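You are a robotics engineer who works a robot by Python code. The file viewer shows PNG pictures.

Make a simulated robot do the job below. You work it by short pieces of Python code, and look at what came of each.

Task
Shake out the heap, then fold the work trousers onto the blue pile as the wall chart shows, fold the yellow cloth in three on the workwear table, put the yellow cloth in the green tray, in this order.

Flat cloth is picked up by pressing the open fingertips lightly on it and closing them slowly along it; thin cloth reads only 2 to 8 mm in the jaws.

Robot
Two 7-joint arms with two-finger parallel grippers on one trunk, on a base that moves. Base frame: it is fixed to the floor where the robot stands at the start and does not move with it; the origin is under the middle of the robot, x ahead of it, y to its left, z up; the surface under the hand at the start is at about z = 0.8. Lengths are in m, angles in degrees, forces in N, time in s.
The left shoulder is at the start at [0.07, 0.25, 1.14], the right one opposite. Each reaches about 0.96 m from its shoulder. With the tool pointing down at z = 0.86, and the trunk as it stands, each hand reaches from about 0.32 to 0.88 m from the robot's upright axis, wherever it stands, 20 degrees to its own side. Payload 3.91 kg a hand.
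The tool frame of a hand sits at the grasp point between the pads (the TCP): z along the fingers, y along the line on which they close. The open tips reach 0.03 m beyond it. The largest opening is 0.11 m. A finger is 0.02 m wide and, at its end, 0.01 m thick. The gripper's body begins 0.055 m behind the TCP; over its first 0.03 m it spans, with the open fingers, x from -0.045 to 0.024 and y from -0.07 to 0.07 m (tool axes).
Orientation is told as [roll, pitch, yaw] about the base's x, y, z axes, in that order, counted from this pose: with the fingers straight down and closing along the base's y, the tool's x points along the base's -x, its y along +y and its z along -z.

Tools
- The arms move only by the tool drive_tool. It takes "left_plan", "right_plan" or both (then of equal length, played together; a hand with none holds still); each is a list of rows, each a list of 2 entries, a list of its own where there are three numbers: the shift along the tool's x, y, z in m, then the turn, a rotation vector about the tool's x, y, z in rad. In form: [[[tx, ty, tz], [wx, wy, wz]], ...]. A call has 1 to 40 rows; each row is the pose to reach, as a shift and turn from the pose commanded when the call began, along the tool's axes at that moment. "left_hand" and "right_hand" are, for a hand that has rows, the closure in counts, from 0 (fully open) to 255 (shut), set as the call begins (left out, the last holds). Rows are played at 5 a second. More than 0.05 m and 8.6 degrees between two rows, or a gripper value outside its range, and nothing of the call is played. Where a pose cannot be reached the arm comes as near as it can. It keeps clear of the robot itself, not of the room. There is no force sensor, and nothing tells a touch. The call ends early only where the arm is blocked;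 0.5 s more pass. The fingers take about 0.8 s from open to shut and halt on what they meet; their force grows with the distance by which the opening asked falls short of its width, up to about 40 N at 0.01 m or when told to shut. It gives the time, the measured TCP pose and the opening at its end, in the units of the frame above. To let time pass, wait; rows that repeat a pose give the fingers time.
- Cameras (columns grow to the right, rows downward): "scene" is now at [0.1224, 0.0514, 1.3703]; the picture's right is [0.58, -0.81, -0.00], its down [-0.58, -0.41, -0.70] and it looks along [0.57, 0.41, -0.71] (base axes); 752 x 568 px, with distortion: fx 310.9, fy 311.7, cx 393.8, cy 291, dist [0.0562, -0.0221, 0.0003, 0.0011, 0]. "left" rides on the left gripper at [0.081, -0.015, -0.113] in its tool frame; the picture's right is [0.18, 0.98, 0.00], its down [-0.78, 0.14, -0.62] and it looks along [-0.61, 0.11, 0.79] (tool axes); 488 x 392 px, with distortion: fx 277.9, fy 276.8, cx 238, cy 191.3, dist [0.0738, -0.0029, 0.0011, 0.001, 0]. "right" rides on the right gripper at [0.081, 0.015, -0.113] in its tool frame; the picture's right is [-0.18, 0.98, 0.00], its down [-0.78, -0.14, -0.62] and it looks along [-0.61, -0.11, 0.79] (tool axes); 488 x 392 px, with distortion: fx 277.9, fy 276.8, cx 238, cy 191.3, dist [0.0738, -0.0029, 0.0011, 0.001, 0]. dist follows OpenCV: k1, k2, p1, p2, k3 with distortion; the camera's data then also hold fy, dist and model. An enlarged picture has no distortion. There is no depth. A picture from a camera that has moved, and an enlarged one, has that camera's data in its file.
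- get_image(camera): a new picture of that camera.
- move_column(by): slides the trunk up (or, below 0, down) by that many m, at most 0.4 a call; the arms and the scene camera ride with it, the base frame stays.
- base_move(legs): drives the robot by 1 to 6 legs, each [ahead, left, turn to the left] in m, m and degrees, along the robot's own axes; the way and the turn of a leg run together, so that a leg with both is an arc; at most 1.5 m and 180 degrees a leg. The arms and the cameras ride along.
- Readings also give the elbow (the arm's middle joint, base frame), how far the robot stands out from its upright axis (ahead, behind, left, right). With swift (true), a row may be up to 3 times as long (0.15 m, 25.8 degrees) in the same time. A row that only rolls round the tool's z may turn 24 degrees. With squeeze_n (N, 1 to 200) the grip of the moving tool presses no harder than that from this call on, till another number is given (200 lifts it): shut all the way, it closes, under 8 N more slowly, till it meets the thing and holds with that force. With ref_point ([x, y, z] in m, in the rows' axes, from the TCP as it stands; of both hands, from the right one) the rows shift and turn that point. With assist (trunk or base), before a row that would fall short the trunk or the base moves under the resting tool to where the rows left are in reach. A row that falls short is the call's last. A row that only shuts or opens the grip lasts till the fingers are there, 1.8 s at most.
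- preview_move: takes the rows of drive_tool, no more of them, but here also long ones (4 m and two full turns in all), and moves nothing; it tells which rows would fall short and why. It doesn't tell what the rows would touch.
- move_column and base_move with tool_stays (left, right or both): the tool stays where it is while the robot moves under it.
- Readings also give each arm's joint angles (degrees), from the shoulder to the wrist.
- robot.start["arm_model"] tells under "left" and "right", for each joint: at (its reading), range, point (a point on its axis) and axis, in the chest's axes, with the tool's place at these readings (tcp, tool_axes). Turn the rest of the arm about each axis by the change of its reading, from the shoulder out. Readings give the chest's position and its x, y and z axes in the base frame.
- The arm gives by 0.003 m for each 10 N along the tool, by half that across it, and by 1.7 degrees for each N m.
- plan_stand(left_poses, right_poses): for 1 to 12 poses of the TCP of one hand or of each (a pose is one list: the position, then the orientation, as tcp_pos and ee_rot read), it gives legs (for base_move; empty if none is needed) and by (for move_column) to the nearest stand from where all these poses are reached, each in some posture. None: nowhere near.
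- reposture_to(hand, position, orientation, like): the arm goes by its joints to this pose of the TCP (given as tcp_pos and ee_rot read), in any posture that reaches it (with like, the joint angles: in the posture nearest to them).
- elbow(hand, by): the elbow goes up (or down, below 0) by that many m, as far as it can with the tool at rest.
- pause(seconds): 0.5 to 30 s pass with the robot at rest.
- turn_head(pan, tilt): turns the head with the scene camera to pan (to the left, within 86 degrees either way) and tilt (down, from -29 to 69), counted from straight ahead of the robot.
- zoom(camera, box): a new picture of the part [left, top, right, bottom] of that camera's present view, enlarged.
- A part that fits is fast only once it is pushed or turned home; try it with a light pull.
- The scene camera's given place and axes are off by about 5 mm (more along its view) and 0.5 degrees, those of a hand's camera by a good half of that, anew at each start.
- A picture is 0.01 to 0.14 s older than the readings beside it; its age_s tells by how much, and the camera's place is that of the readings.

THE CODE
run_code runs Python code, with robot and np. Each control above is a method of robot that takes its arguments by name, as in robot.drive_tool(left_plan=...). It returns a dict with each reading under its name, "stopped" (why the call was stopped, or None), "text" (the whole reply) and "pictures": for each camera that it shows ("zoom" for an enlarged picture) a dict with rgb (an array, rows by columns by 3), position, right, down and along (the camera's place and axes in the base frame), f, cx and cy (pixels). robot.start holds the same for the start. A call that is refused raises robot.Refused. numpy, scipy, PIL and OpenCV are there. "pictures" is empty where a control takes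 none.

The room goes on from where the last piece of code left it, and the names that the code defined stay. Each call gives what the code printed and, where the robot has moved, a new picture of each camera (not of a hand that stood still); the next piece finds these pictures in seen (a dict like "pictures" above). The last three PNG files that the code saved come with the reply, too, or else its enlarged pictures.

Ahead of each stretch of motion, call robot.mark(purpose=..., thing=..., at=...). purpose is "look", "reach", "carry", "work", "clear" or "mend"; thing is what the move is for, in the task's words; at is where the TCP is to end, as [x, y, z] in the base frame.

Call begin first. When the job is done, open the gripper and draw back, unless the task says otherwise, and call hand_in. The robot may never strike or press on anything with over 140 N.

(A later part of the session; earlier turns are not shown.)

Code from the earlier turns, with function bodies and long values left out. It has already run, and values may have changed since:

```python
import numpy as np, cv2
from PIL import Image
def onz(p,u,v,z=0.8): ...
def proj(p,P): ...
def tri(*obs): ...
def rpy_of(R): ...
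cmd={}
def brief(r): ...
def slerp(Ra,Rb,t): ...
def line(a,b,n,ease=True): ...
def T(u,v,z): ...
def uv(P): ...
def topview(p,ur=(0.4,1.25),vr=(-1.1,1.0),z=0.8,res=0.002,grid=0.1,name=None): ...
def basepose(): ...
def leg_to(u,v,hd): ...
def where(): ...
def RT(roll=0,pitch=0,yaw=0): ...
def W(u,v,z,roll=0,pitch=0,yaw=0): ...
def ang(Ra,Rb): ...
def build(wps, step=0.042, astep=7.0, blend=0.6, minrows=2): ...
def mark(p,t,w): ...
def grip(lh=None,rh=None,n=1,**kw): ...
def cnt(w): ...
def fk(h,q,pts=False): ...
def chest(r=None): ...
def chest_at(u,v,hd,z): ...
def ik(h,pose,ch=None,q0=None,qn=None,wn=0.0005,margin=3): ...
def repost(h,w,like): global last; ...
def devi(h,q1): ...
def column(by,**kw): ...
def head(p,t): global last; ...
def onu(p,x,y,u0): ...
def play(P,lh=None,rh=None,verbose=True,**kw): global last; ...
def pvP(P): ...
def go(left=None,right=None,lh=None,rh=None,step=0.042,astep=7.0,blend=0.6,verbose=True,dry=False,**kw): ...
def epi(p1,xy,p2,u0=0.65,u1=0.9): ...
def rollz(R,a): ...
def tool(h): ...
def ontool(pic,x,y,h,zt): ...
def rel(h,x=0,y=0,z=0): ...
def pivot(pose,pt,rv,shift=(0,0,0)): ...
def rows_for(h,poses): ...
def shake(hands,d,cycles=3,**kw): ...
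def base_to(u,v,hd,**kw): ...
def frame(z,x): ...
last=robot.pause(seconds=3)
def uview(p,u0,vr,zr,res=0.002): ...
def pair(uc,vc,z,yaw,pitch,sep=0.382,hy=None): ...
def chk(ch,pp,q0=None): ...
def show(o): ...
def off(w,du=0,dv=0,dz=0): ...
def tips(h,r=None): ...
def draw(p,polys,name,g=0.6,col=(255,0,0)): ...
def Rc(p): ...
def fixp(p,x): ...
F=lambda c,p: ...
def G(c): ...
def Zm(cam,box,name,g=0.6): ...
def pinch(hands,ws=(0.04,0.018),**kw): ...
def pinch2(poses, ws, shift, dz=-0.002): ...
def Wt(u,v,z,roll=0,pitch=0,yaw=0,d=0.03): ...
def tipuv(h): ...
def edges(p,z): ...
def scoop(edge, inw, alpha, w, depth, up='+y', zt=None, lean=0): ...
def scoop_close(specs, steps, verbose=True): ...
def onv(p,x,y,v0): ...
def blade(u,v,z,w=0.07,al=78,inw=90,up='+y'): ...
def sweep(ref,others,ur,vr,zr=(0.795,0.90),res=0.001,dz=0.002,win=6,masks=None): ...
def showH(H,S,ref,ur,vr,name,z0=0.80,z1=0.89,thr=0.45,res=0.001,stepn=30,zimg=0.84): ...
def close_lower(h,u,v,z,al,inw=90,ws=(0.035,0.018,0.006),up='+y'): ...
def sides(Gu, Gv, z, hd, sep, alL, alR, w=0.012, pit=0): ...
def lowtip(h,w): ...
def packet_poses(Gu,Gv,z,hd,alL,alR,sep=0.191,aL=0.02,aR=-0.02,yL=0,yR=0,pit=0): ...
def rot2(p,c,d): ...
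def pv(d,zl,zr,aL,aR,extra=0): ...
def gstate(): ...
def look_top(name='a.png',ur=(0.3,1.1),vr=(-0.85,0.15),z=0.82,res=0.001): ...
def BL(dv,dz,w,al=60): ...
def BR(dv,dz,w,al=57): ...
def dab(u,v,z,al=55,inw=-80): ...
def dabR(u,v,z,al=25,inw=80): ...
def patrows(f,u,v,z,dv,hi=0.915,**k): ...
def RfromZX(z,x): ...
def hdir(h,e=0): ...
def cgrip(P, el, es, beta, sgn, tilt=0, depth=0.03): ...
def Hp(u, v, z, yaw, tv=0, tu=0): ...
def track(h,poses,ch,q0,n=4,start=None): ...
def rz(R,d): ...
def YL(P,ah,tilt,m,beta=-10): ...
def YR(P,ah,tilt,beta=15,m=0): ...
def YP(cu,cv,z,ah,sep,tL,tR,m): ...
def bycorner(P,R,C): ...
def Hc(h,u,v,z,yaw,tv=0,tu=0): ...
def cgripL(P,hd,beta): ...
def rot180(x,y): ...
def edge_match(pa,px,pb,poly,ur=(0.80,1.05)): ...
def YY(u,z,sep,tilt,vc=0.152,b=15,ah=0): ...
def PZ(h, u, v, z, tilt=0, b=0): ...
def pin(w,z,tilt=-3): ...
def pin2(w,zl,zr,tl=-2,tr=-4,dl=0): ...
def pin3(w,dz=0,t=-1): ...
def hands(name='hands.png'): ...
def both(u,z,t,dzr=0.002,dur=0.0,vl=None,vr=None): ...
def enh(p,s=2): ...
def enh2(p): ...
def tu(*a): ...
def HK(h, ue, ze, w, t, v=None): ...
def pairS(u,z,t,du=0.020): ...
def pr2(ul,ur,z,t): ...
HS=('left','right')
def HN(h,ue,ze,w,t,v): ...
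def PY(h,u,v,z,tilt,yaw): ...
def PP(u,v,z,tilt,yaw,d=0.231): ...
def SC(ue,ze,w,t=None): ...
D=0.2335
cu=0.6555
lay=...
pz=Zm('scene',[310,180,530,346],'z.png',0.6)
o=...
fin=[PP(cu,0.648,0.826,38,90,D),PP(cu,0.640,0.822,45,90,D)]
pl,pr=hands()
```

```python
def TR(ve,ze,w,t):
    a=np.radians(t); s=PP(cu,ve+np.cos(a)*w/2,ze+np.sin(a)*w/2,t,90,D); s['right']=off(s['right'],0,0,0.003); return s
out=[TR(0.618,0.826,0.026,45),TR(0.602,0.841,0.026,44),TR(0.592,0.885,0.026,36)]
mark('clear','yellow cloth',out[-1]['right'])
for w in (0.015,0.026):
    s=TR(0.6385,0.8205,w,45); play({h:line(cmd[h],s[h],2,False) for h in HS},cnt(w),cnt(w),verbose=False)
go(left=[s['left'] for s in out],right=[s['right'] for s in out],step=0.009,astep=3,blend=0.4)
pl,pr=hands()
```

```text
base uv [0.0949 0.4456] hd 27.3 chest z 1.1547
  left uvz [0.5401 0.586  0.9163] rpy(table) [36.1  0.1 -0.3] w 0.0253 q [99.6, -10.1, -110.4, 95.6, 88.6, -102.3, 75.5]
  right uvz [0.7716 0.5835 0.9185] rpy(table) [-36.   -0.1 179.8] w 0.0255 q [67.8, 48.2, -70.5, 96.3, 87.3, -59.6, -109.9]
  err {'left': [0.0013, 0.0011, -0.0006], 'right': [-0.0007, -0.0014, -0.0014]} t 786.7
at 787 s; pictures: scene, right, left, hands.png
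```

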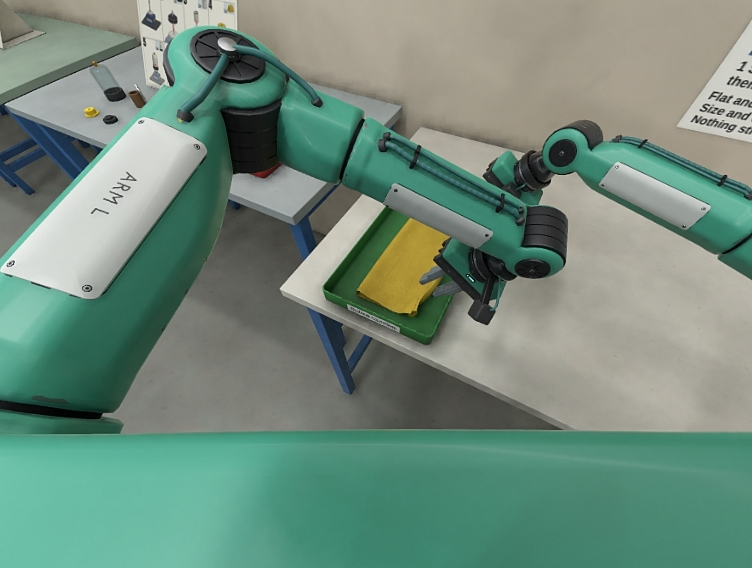

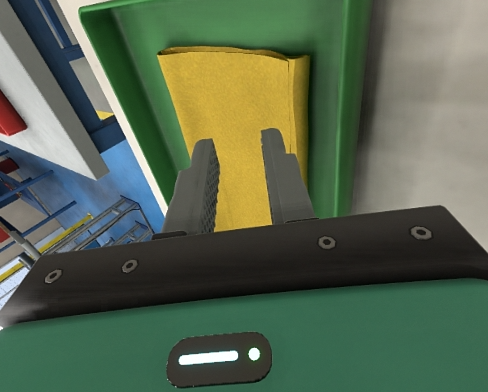

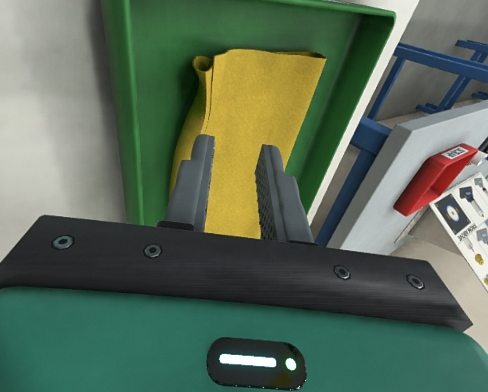

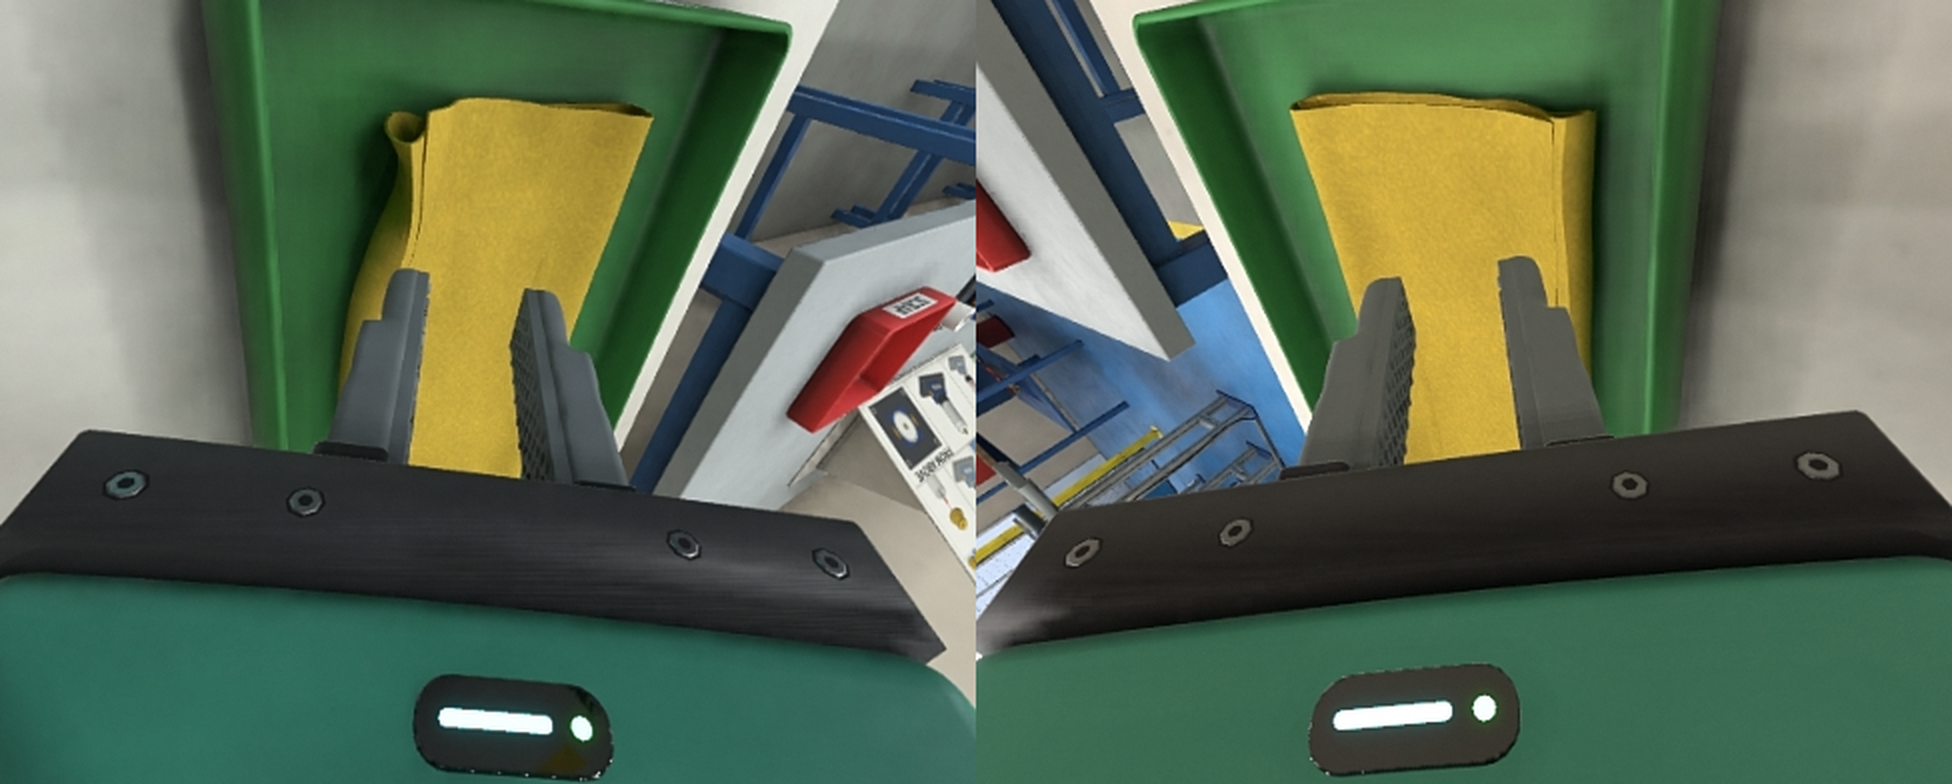

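```python
zl=Zm('left',[165,30,265,110],None,0.8); zr=Zm('right',[235,30,335,110],None,0.8)
a=np.hstack([zl['rgb'],zr['rgb']]); Image.fromarray(np.clip((a/255.)**0.7*255,0,255).astype(np.uint8)).resize((1952,784),Image.LANCZOS).save('a.png')
pz=Zm('scene',[345,250,455,333],'z.png',0.7)
ims=[topview(p,(0.45,0.87),(0.53,0.84),0.814,0.0006,0.05) for p in (pl,pr)]
Image.fromarray(np.hstack(ims)).save('b.png')
```

```text
at 787 s; pictures: a.png, z.png, b.png
```

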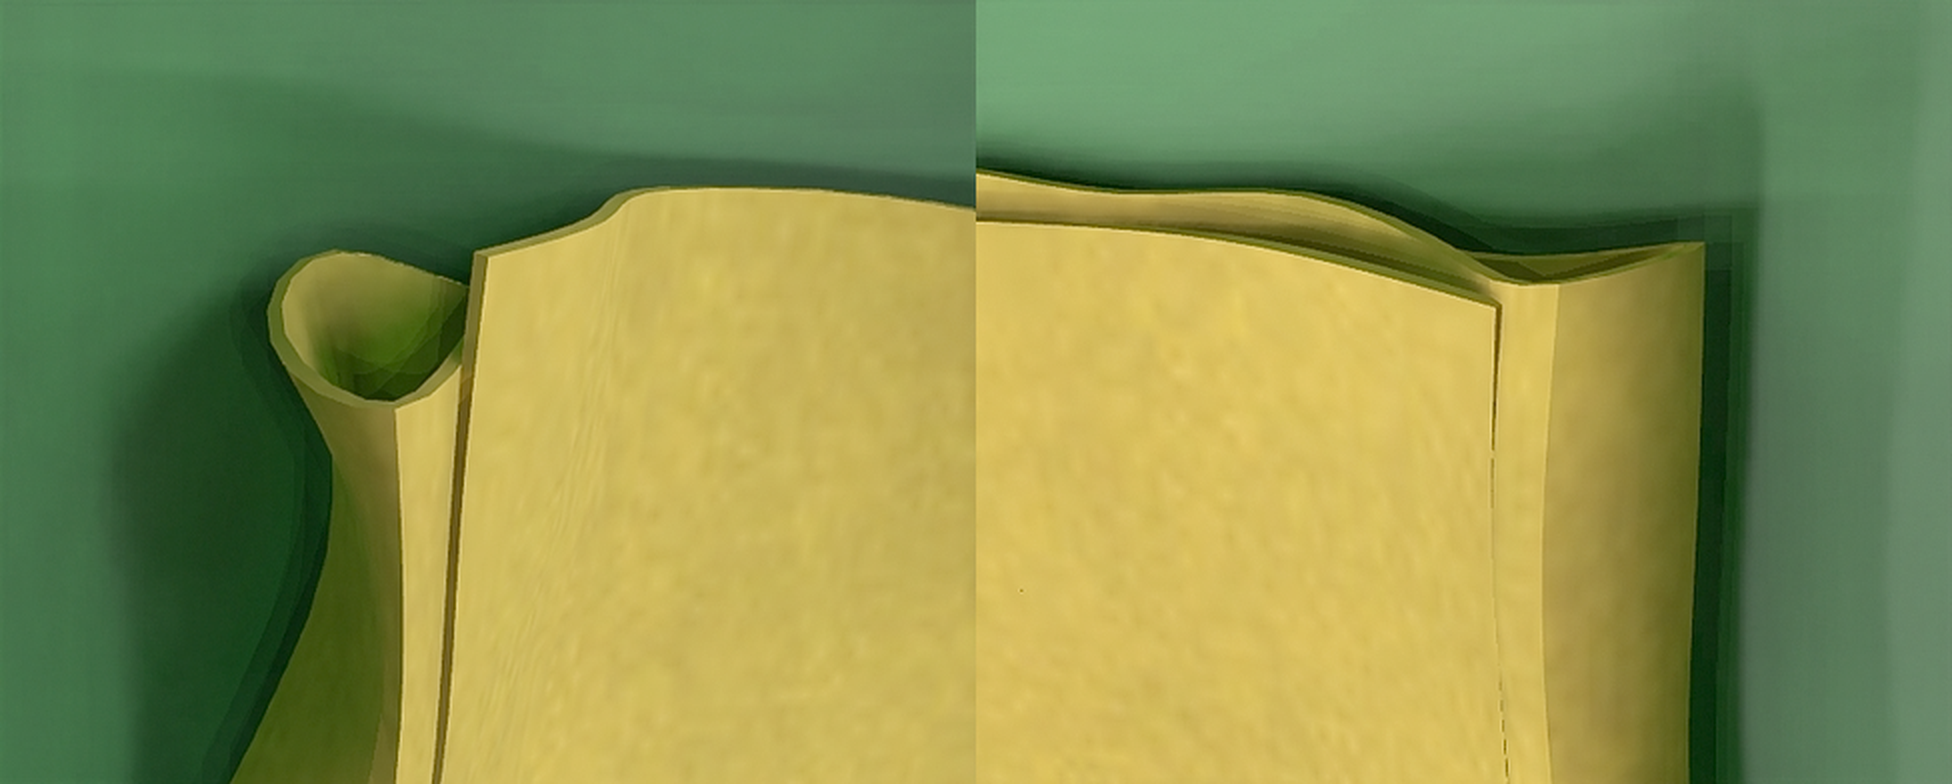

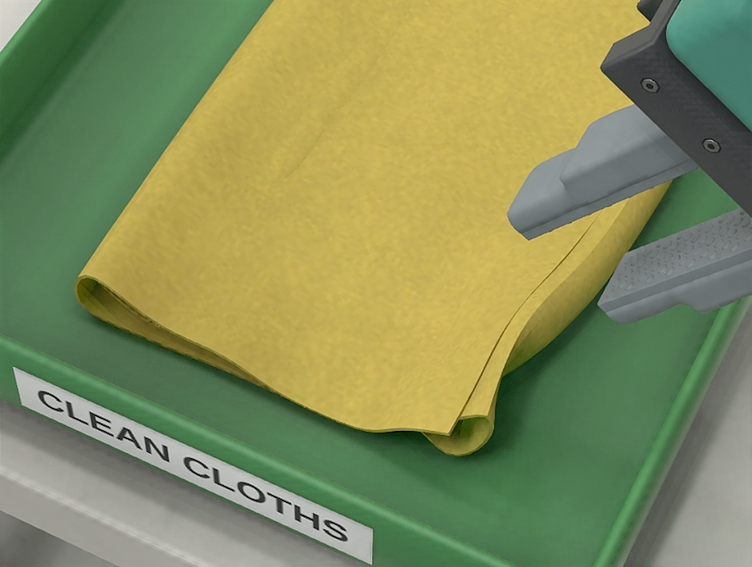

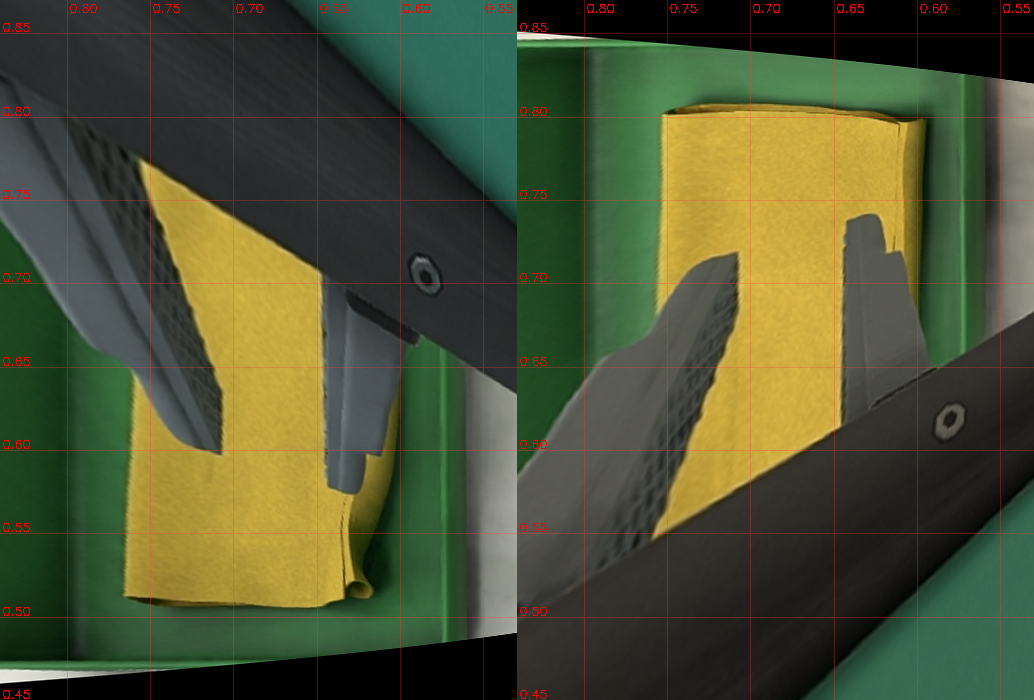

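```python
for nm,a,b in (('loop top',(zl,198,203),(pz,488,417)),('flap corner',(zl,238,126),(pz,447,432)),('loop bottom',(zl,168,126),(pz,455,455)),('flap low',(zl,345,94),(pz,365,430))):
    o=tri(a,b); print(nm,uv(o[0]).round(4),np.round(o[1],4))
z3=Zm('left',[250,30,350,110],'a.png',0.7)
print([np.round(onu(zr,x,y,0.7985),4) for x,y in((363,122),(290,143),(262,152))])
print([np.round(onu(pz,x,y,0.5035),4) for x,y in((80,278),(100,318),(280,395),(365,430),(447,432),(488,417),(465,455))])
```

```text
loop top [0.5136 0.6129 0.8356] [0.0017 0.0017]
flap corner [0.5061 0.6223 0.8298] [0.001 0.001]
loop bottom [0.5103 0.6211 0.8124] [0.0018 0.0018]
flap low [0.5032 0.6477 0.8182] [0.0023 0.0023]
[array([0.7985, 0.5955, 0.8119]), array([0.7985, 0.602 , 0.8209]), array([0.7985, 0.6042, 0.8247])]
[array([0.5035, 0.7463, 0.8287]), array([0.5035, 0.7412, 0.81  ]), array([0.5035, 0.6769, 0.8117]), array([0.5035, 0.6477, 0.8132]), array([0.5035, 0.6211, 0.8326]), array([0.5035, 0.609 , 0.8503]), array([0.5035, 0.6149, 0.8242])]
at 787 s; pictures: a.png
```

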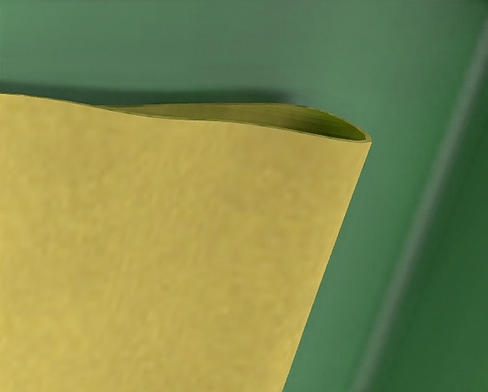

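```python
L1=PY('left',0.527,0.640,0.862,12,90); L2=PY('left',0.526,0.641,0.832,10,90); L3=PY('left',0.526,0.635,0.8165,10,90)
R1=PY('right',0.76,0.55,0.95,22,80); R2=PY('right',0.73,0.42,1.0,0,50)
mark('mend','yellow cloth',L3)
go(left=[PY('left',0.532,0.625,0.885,24,90),L1],right=[R1,R2],lh=255,rh=0,step=0.04,astep=7,verbose=False)
play({'left':line(cmd['left'],L2,2,False)+line(L2,L3,4,False)+[L3]})
pl=G('left'); zl=Zm('left',[165,70,315,190],'zl.png',0.7)
pz=Zm('scene',[345,250,455,333],'z.png',0.7)
```

```text
base uv [0.0949 0.4456] hd 27.3 chest z 1.1606
  left uvz [0.5266 0.6299 0.8461] rpy(table) [10.2  0.1 -0.1] w 0.0 q [89.3, 8.1, -108.5, 103.9, 80.9, -81.7, 70.1]
  right uvz [0.7287 0.4199 1.0307] rpy(table) [ -0.1   0.1 139.9] w 0.11 q [84.4, 58.0, -73.2, 108.8, 90.8, -102.2, -61.9]
  err {'left': [0.0006, 0.0001, 0.0001]} t 790.5
at 791 s; pictures: scene, right, left, zl.png, z.png
```

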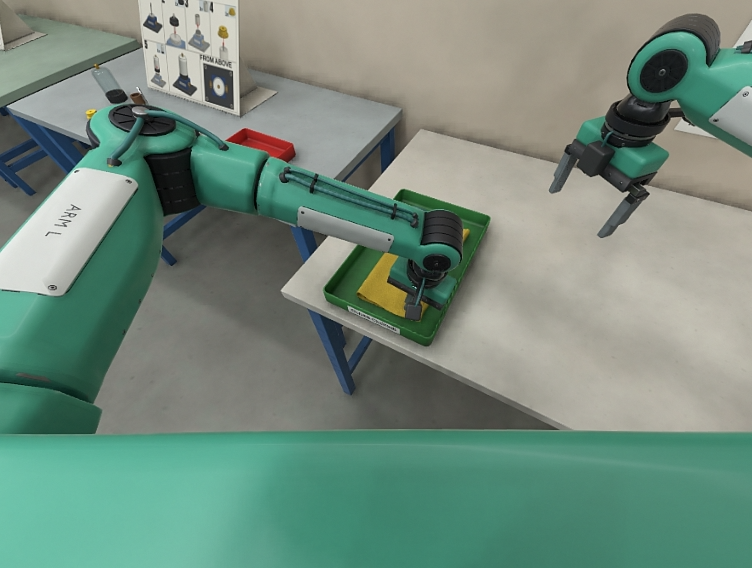

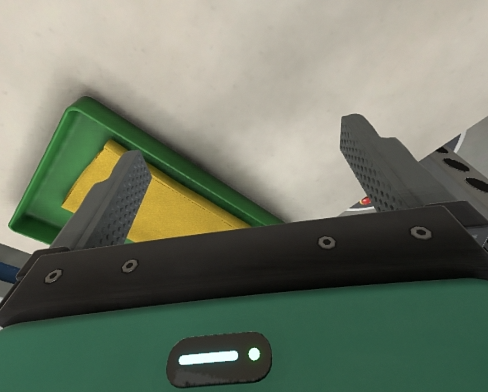

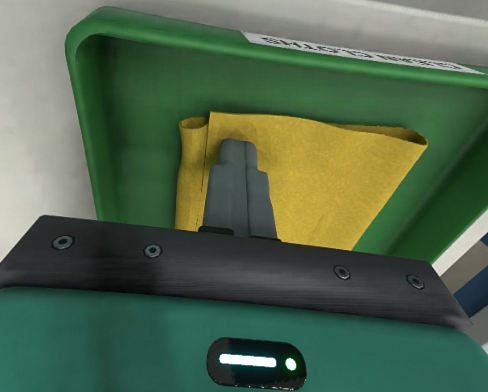

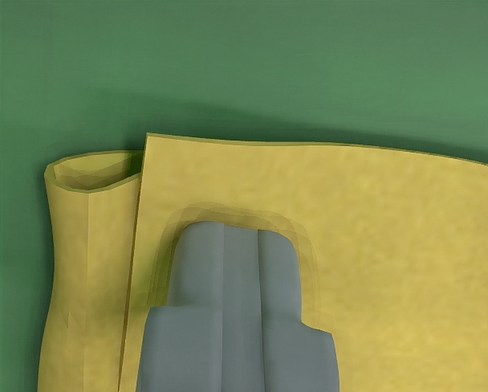

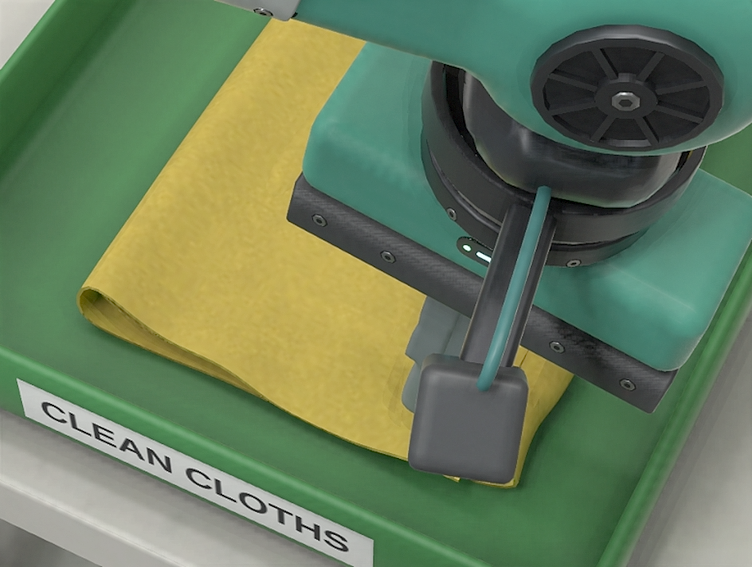

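```python
L4=PY('left',0.526,0.634,0.812,10,90); L5=PY('left',0.526,0.634,0.835,10,90); L6=PY('left',0.53,0.62,0.90,10,90)
play({'left':line(cmd['left'],L4,2,False)})
mark('clear','yellow cloth',L6)
play({'left':line(L4,L5,3,False)+line(L5,L6,3,False)})
pl=G('left'); zl=Zm('left',[170,25,330,153],'zl.png',0.7)
pz=Zm('scene',[345,250,455,333],'z.png',0.7)
```

```text
base uv [0.0949 0.4456] hd 27.3 chest z 1.1606
  left uvz [0.5273 0.6293 0.8411] rpy(table) [10.2  0.2  0. ] w 0.0 q [88.9, 8.0, -108.7, 103.6, 80.5, -81.5, 70.1]
  right uvz [0.729  0.4198 1.0307] rpy(table) [ -0.1   0.1 139.9] w 0.11 q [84.4, 58.0, -73.2, 108.8, 90.8, -102.2, -62.0]
  err {'left': [0.0013, 0.0005, -0.0004]} t 791.2
base uv [0.0949 0.4456] hd 27.3 chest z 1.1552
  left uvz [0.5303 0.6152 0.9284] rpy(table) [10.2  0.1 -0.1] w 0.0 q [96.6, 7.5, -102.1, 105.4, 89.6, -87.0, 69.8]
  right uvz [0.729  0.42   1.0311] rpy(table) [ -0.1   0.1 139.9] w 0.11 q [85.5, 58.0, -73.6, 108.6, 91.5, -102.5, -61.9]
  err {'left': [0.0003, 0.0004, -0.0011]} t 793.0
at 793 s; pictures: scene, left, zl.png, z.png
```

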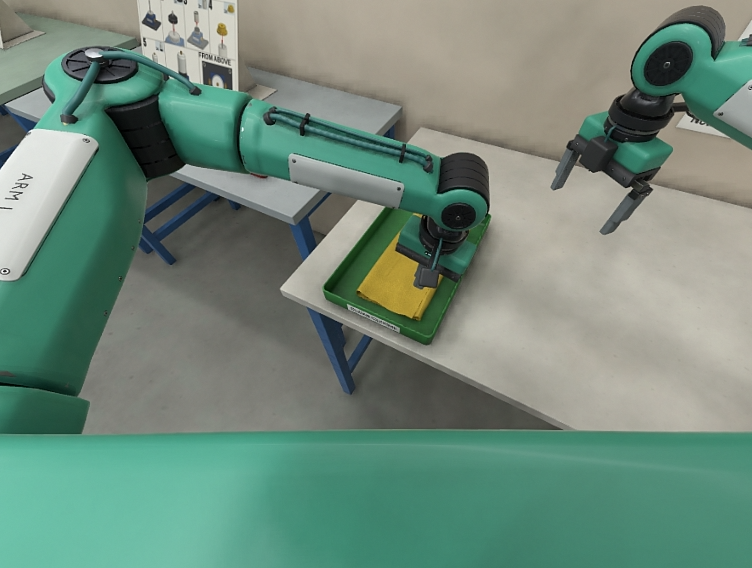

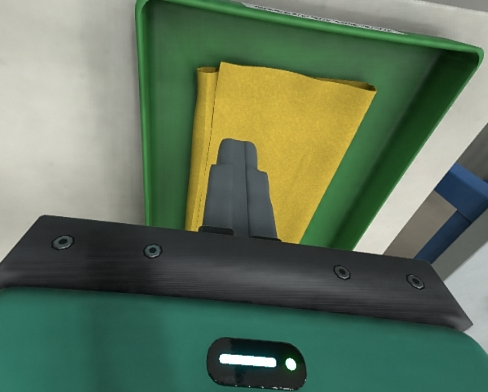

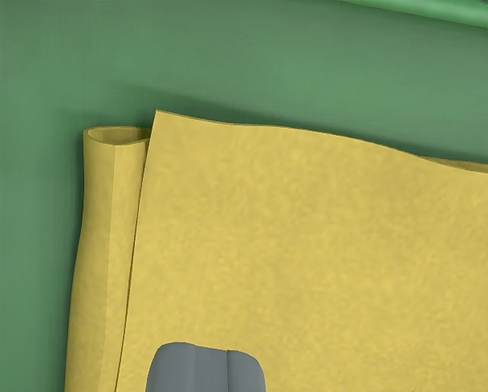

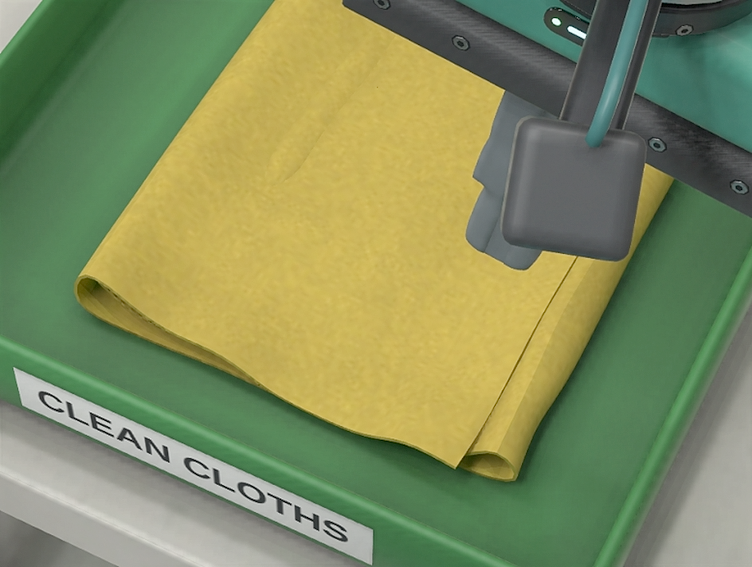

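```python
E1=PY('left',0.50,0.66,0.96,6,80); E2=PY('left',0.38,0.86,1.01,0,45)
for o in track('left',[E1,E2],chest(),last['left_joint angles'],4,cmd['left']): print(np.round(o[0]),o[1],o[2],o[3])
mark('clear','yellow cloth',E2)
go(left=[E1,E2],lh=0,step=0.04,astep=7)
pz=Zm('scene',[300,180,520,346],'z.png',0.75)
ps=G('scene')
Image.fromarray(topview(pz,(0.45,0.87),(0.53,0.84),0.817,0.0005,0.05)).save('b.png')
```

```text
[100.  19. -97. 114.  94. -88.  57.] 0.0 0.0 [0.33 0.97 1.22]
[103.  58. -92. 127. 101. -93.  -4.] 0.0 0.0 [0.09 1.09 1.21]
base uv [0.0949 0.4456] hd 27.3 chest z 1.1589
  left uvz [0.3776 0.8607 1.0403] rpy(table) [ -0.3   0.1 -45.3] w 0.1102 q [102.9, 57.9, -91.8, 127.5, 101.1, -93.0, -2.9]
  right uvz [0.7285 0.421  1.0312] rpy(table) [ -0.1   0.1 139.9] w 0.11 q [85.1, 58.1, -73.8, 108.6, 91.1, -102.0, -62.1]
  err {'left': [-0.0024, 0.0007, 0.0003]} t 795.9
at 796 s; pictures: scene, left, z.png, b.png
```

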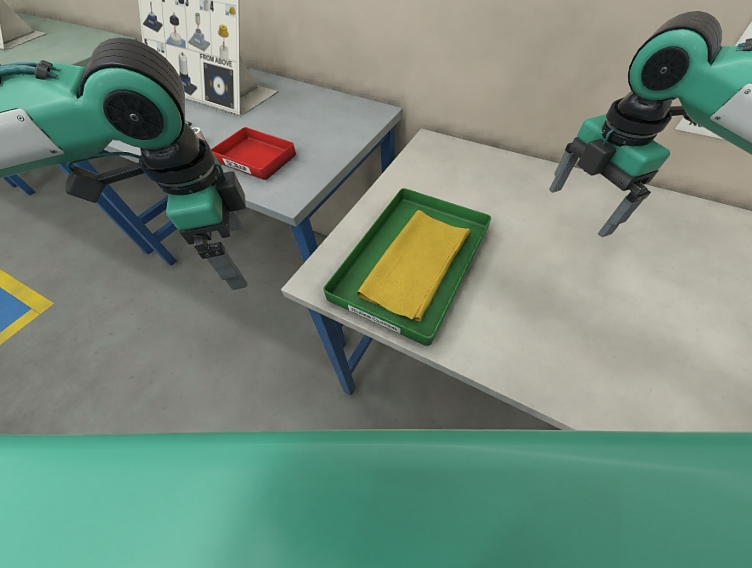

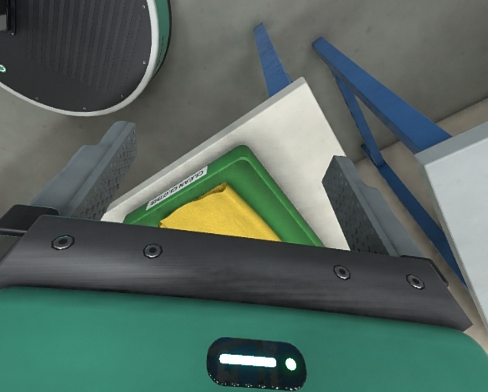

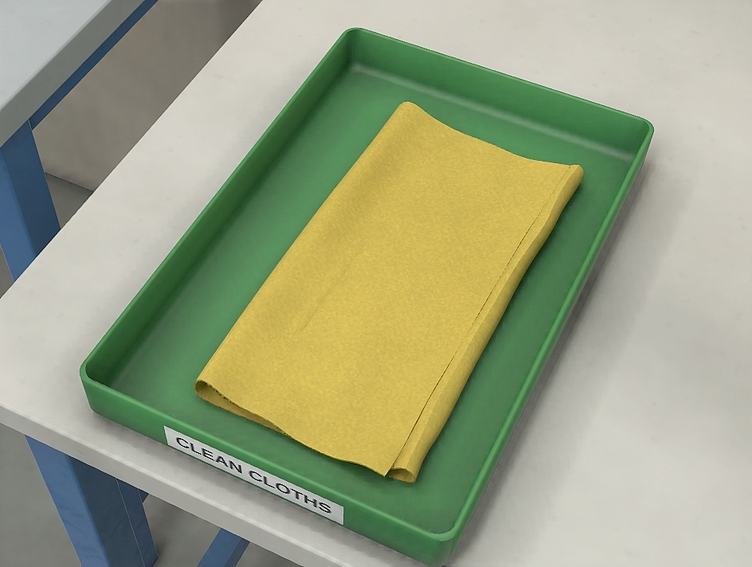

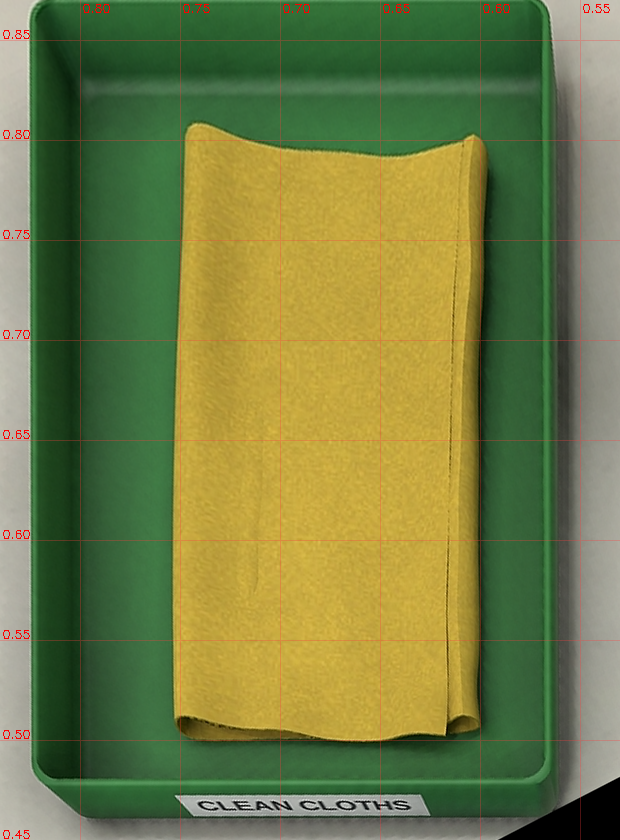

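```python
mark('look','work trousers',cmd['right'])
r=robot.turn_head(pan=-78,tilt=25)
ps=G('scene')
px=proj(ps,np.array([T(u,v,z) for u in (0.64,1.11) for v in (-0.43,-0.80) for z in (0.8,0.9)]))
x0,y0=px.min(0); x1,y1=px.max(0); print(x0,y0,x1,y1)
pz=Zm('scene',[x0-5,y0-15,x1+5,y1+15],'z.png',0.6)
```

```text
354.4167649571676 257.52319882972847 497.2570339689312 339.7587237608702
at 798 s; pictures: scene, z.png
```

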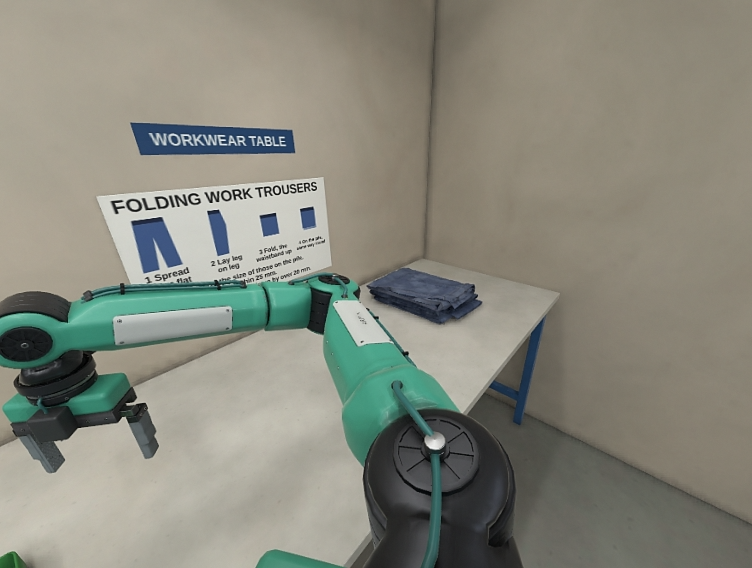

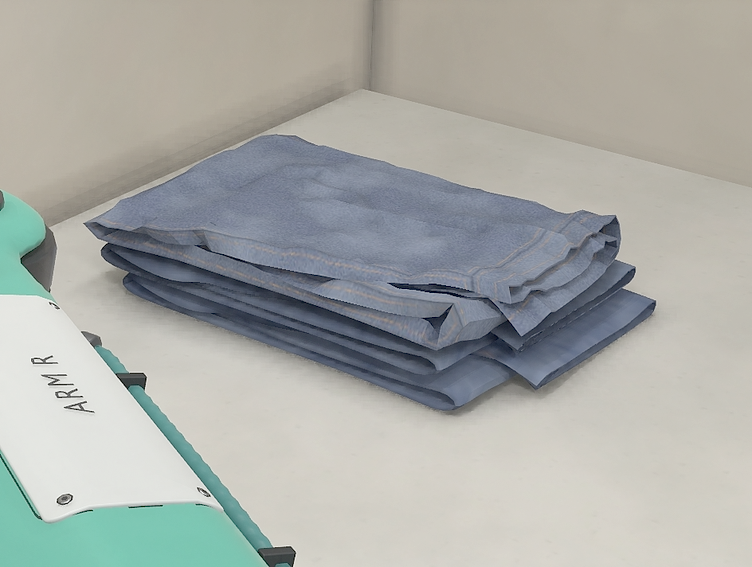

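Request:
hand_in()

```text
Handed in.
```

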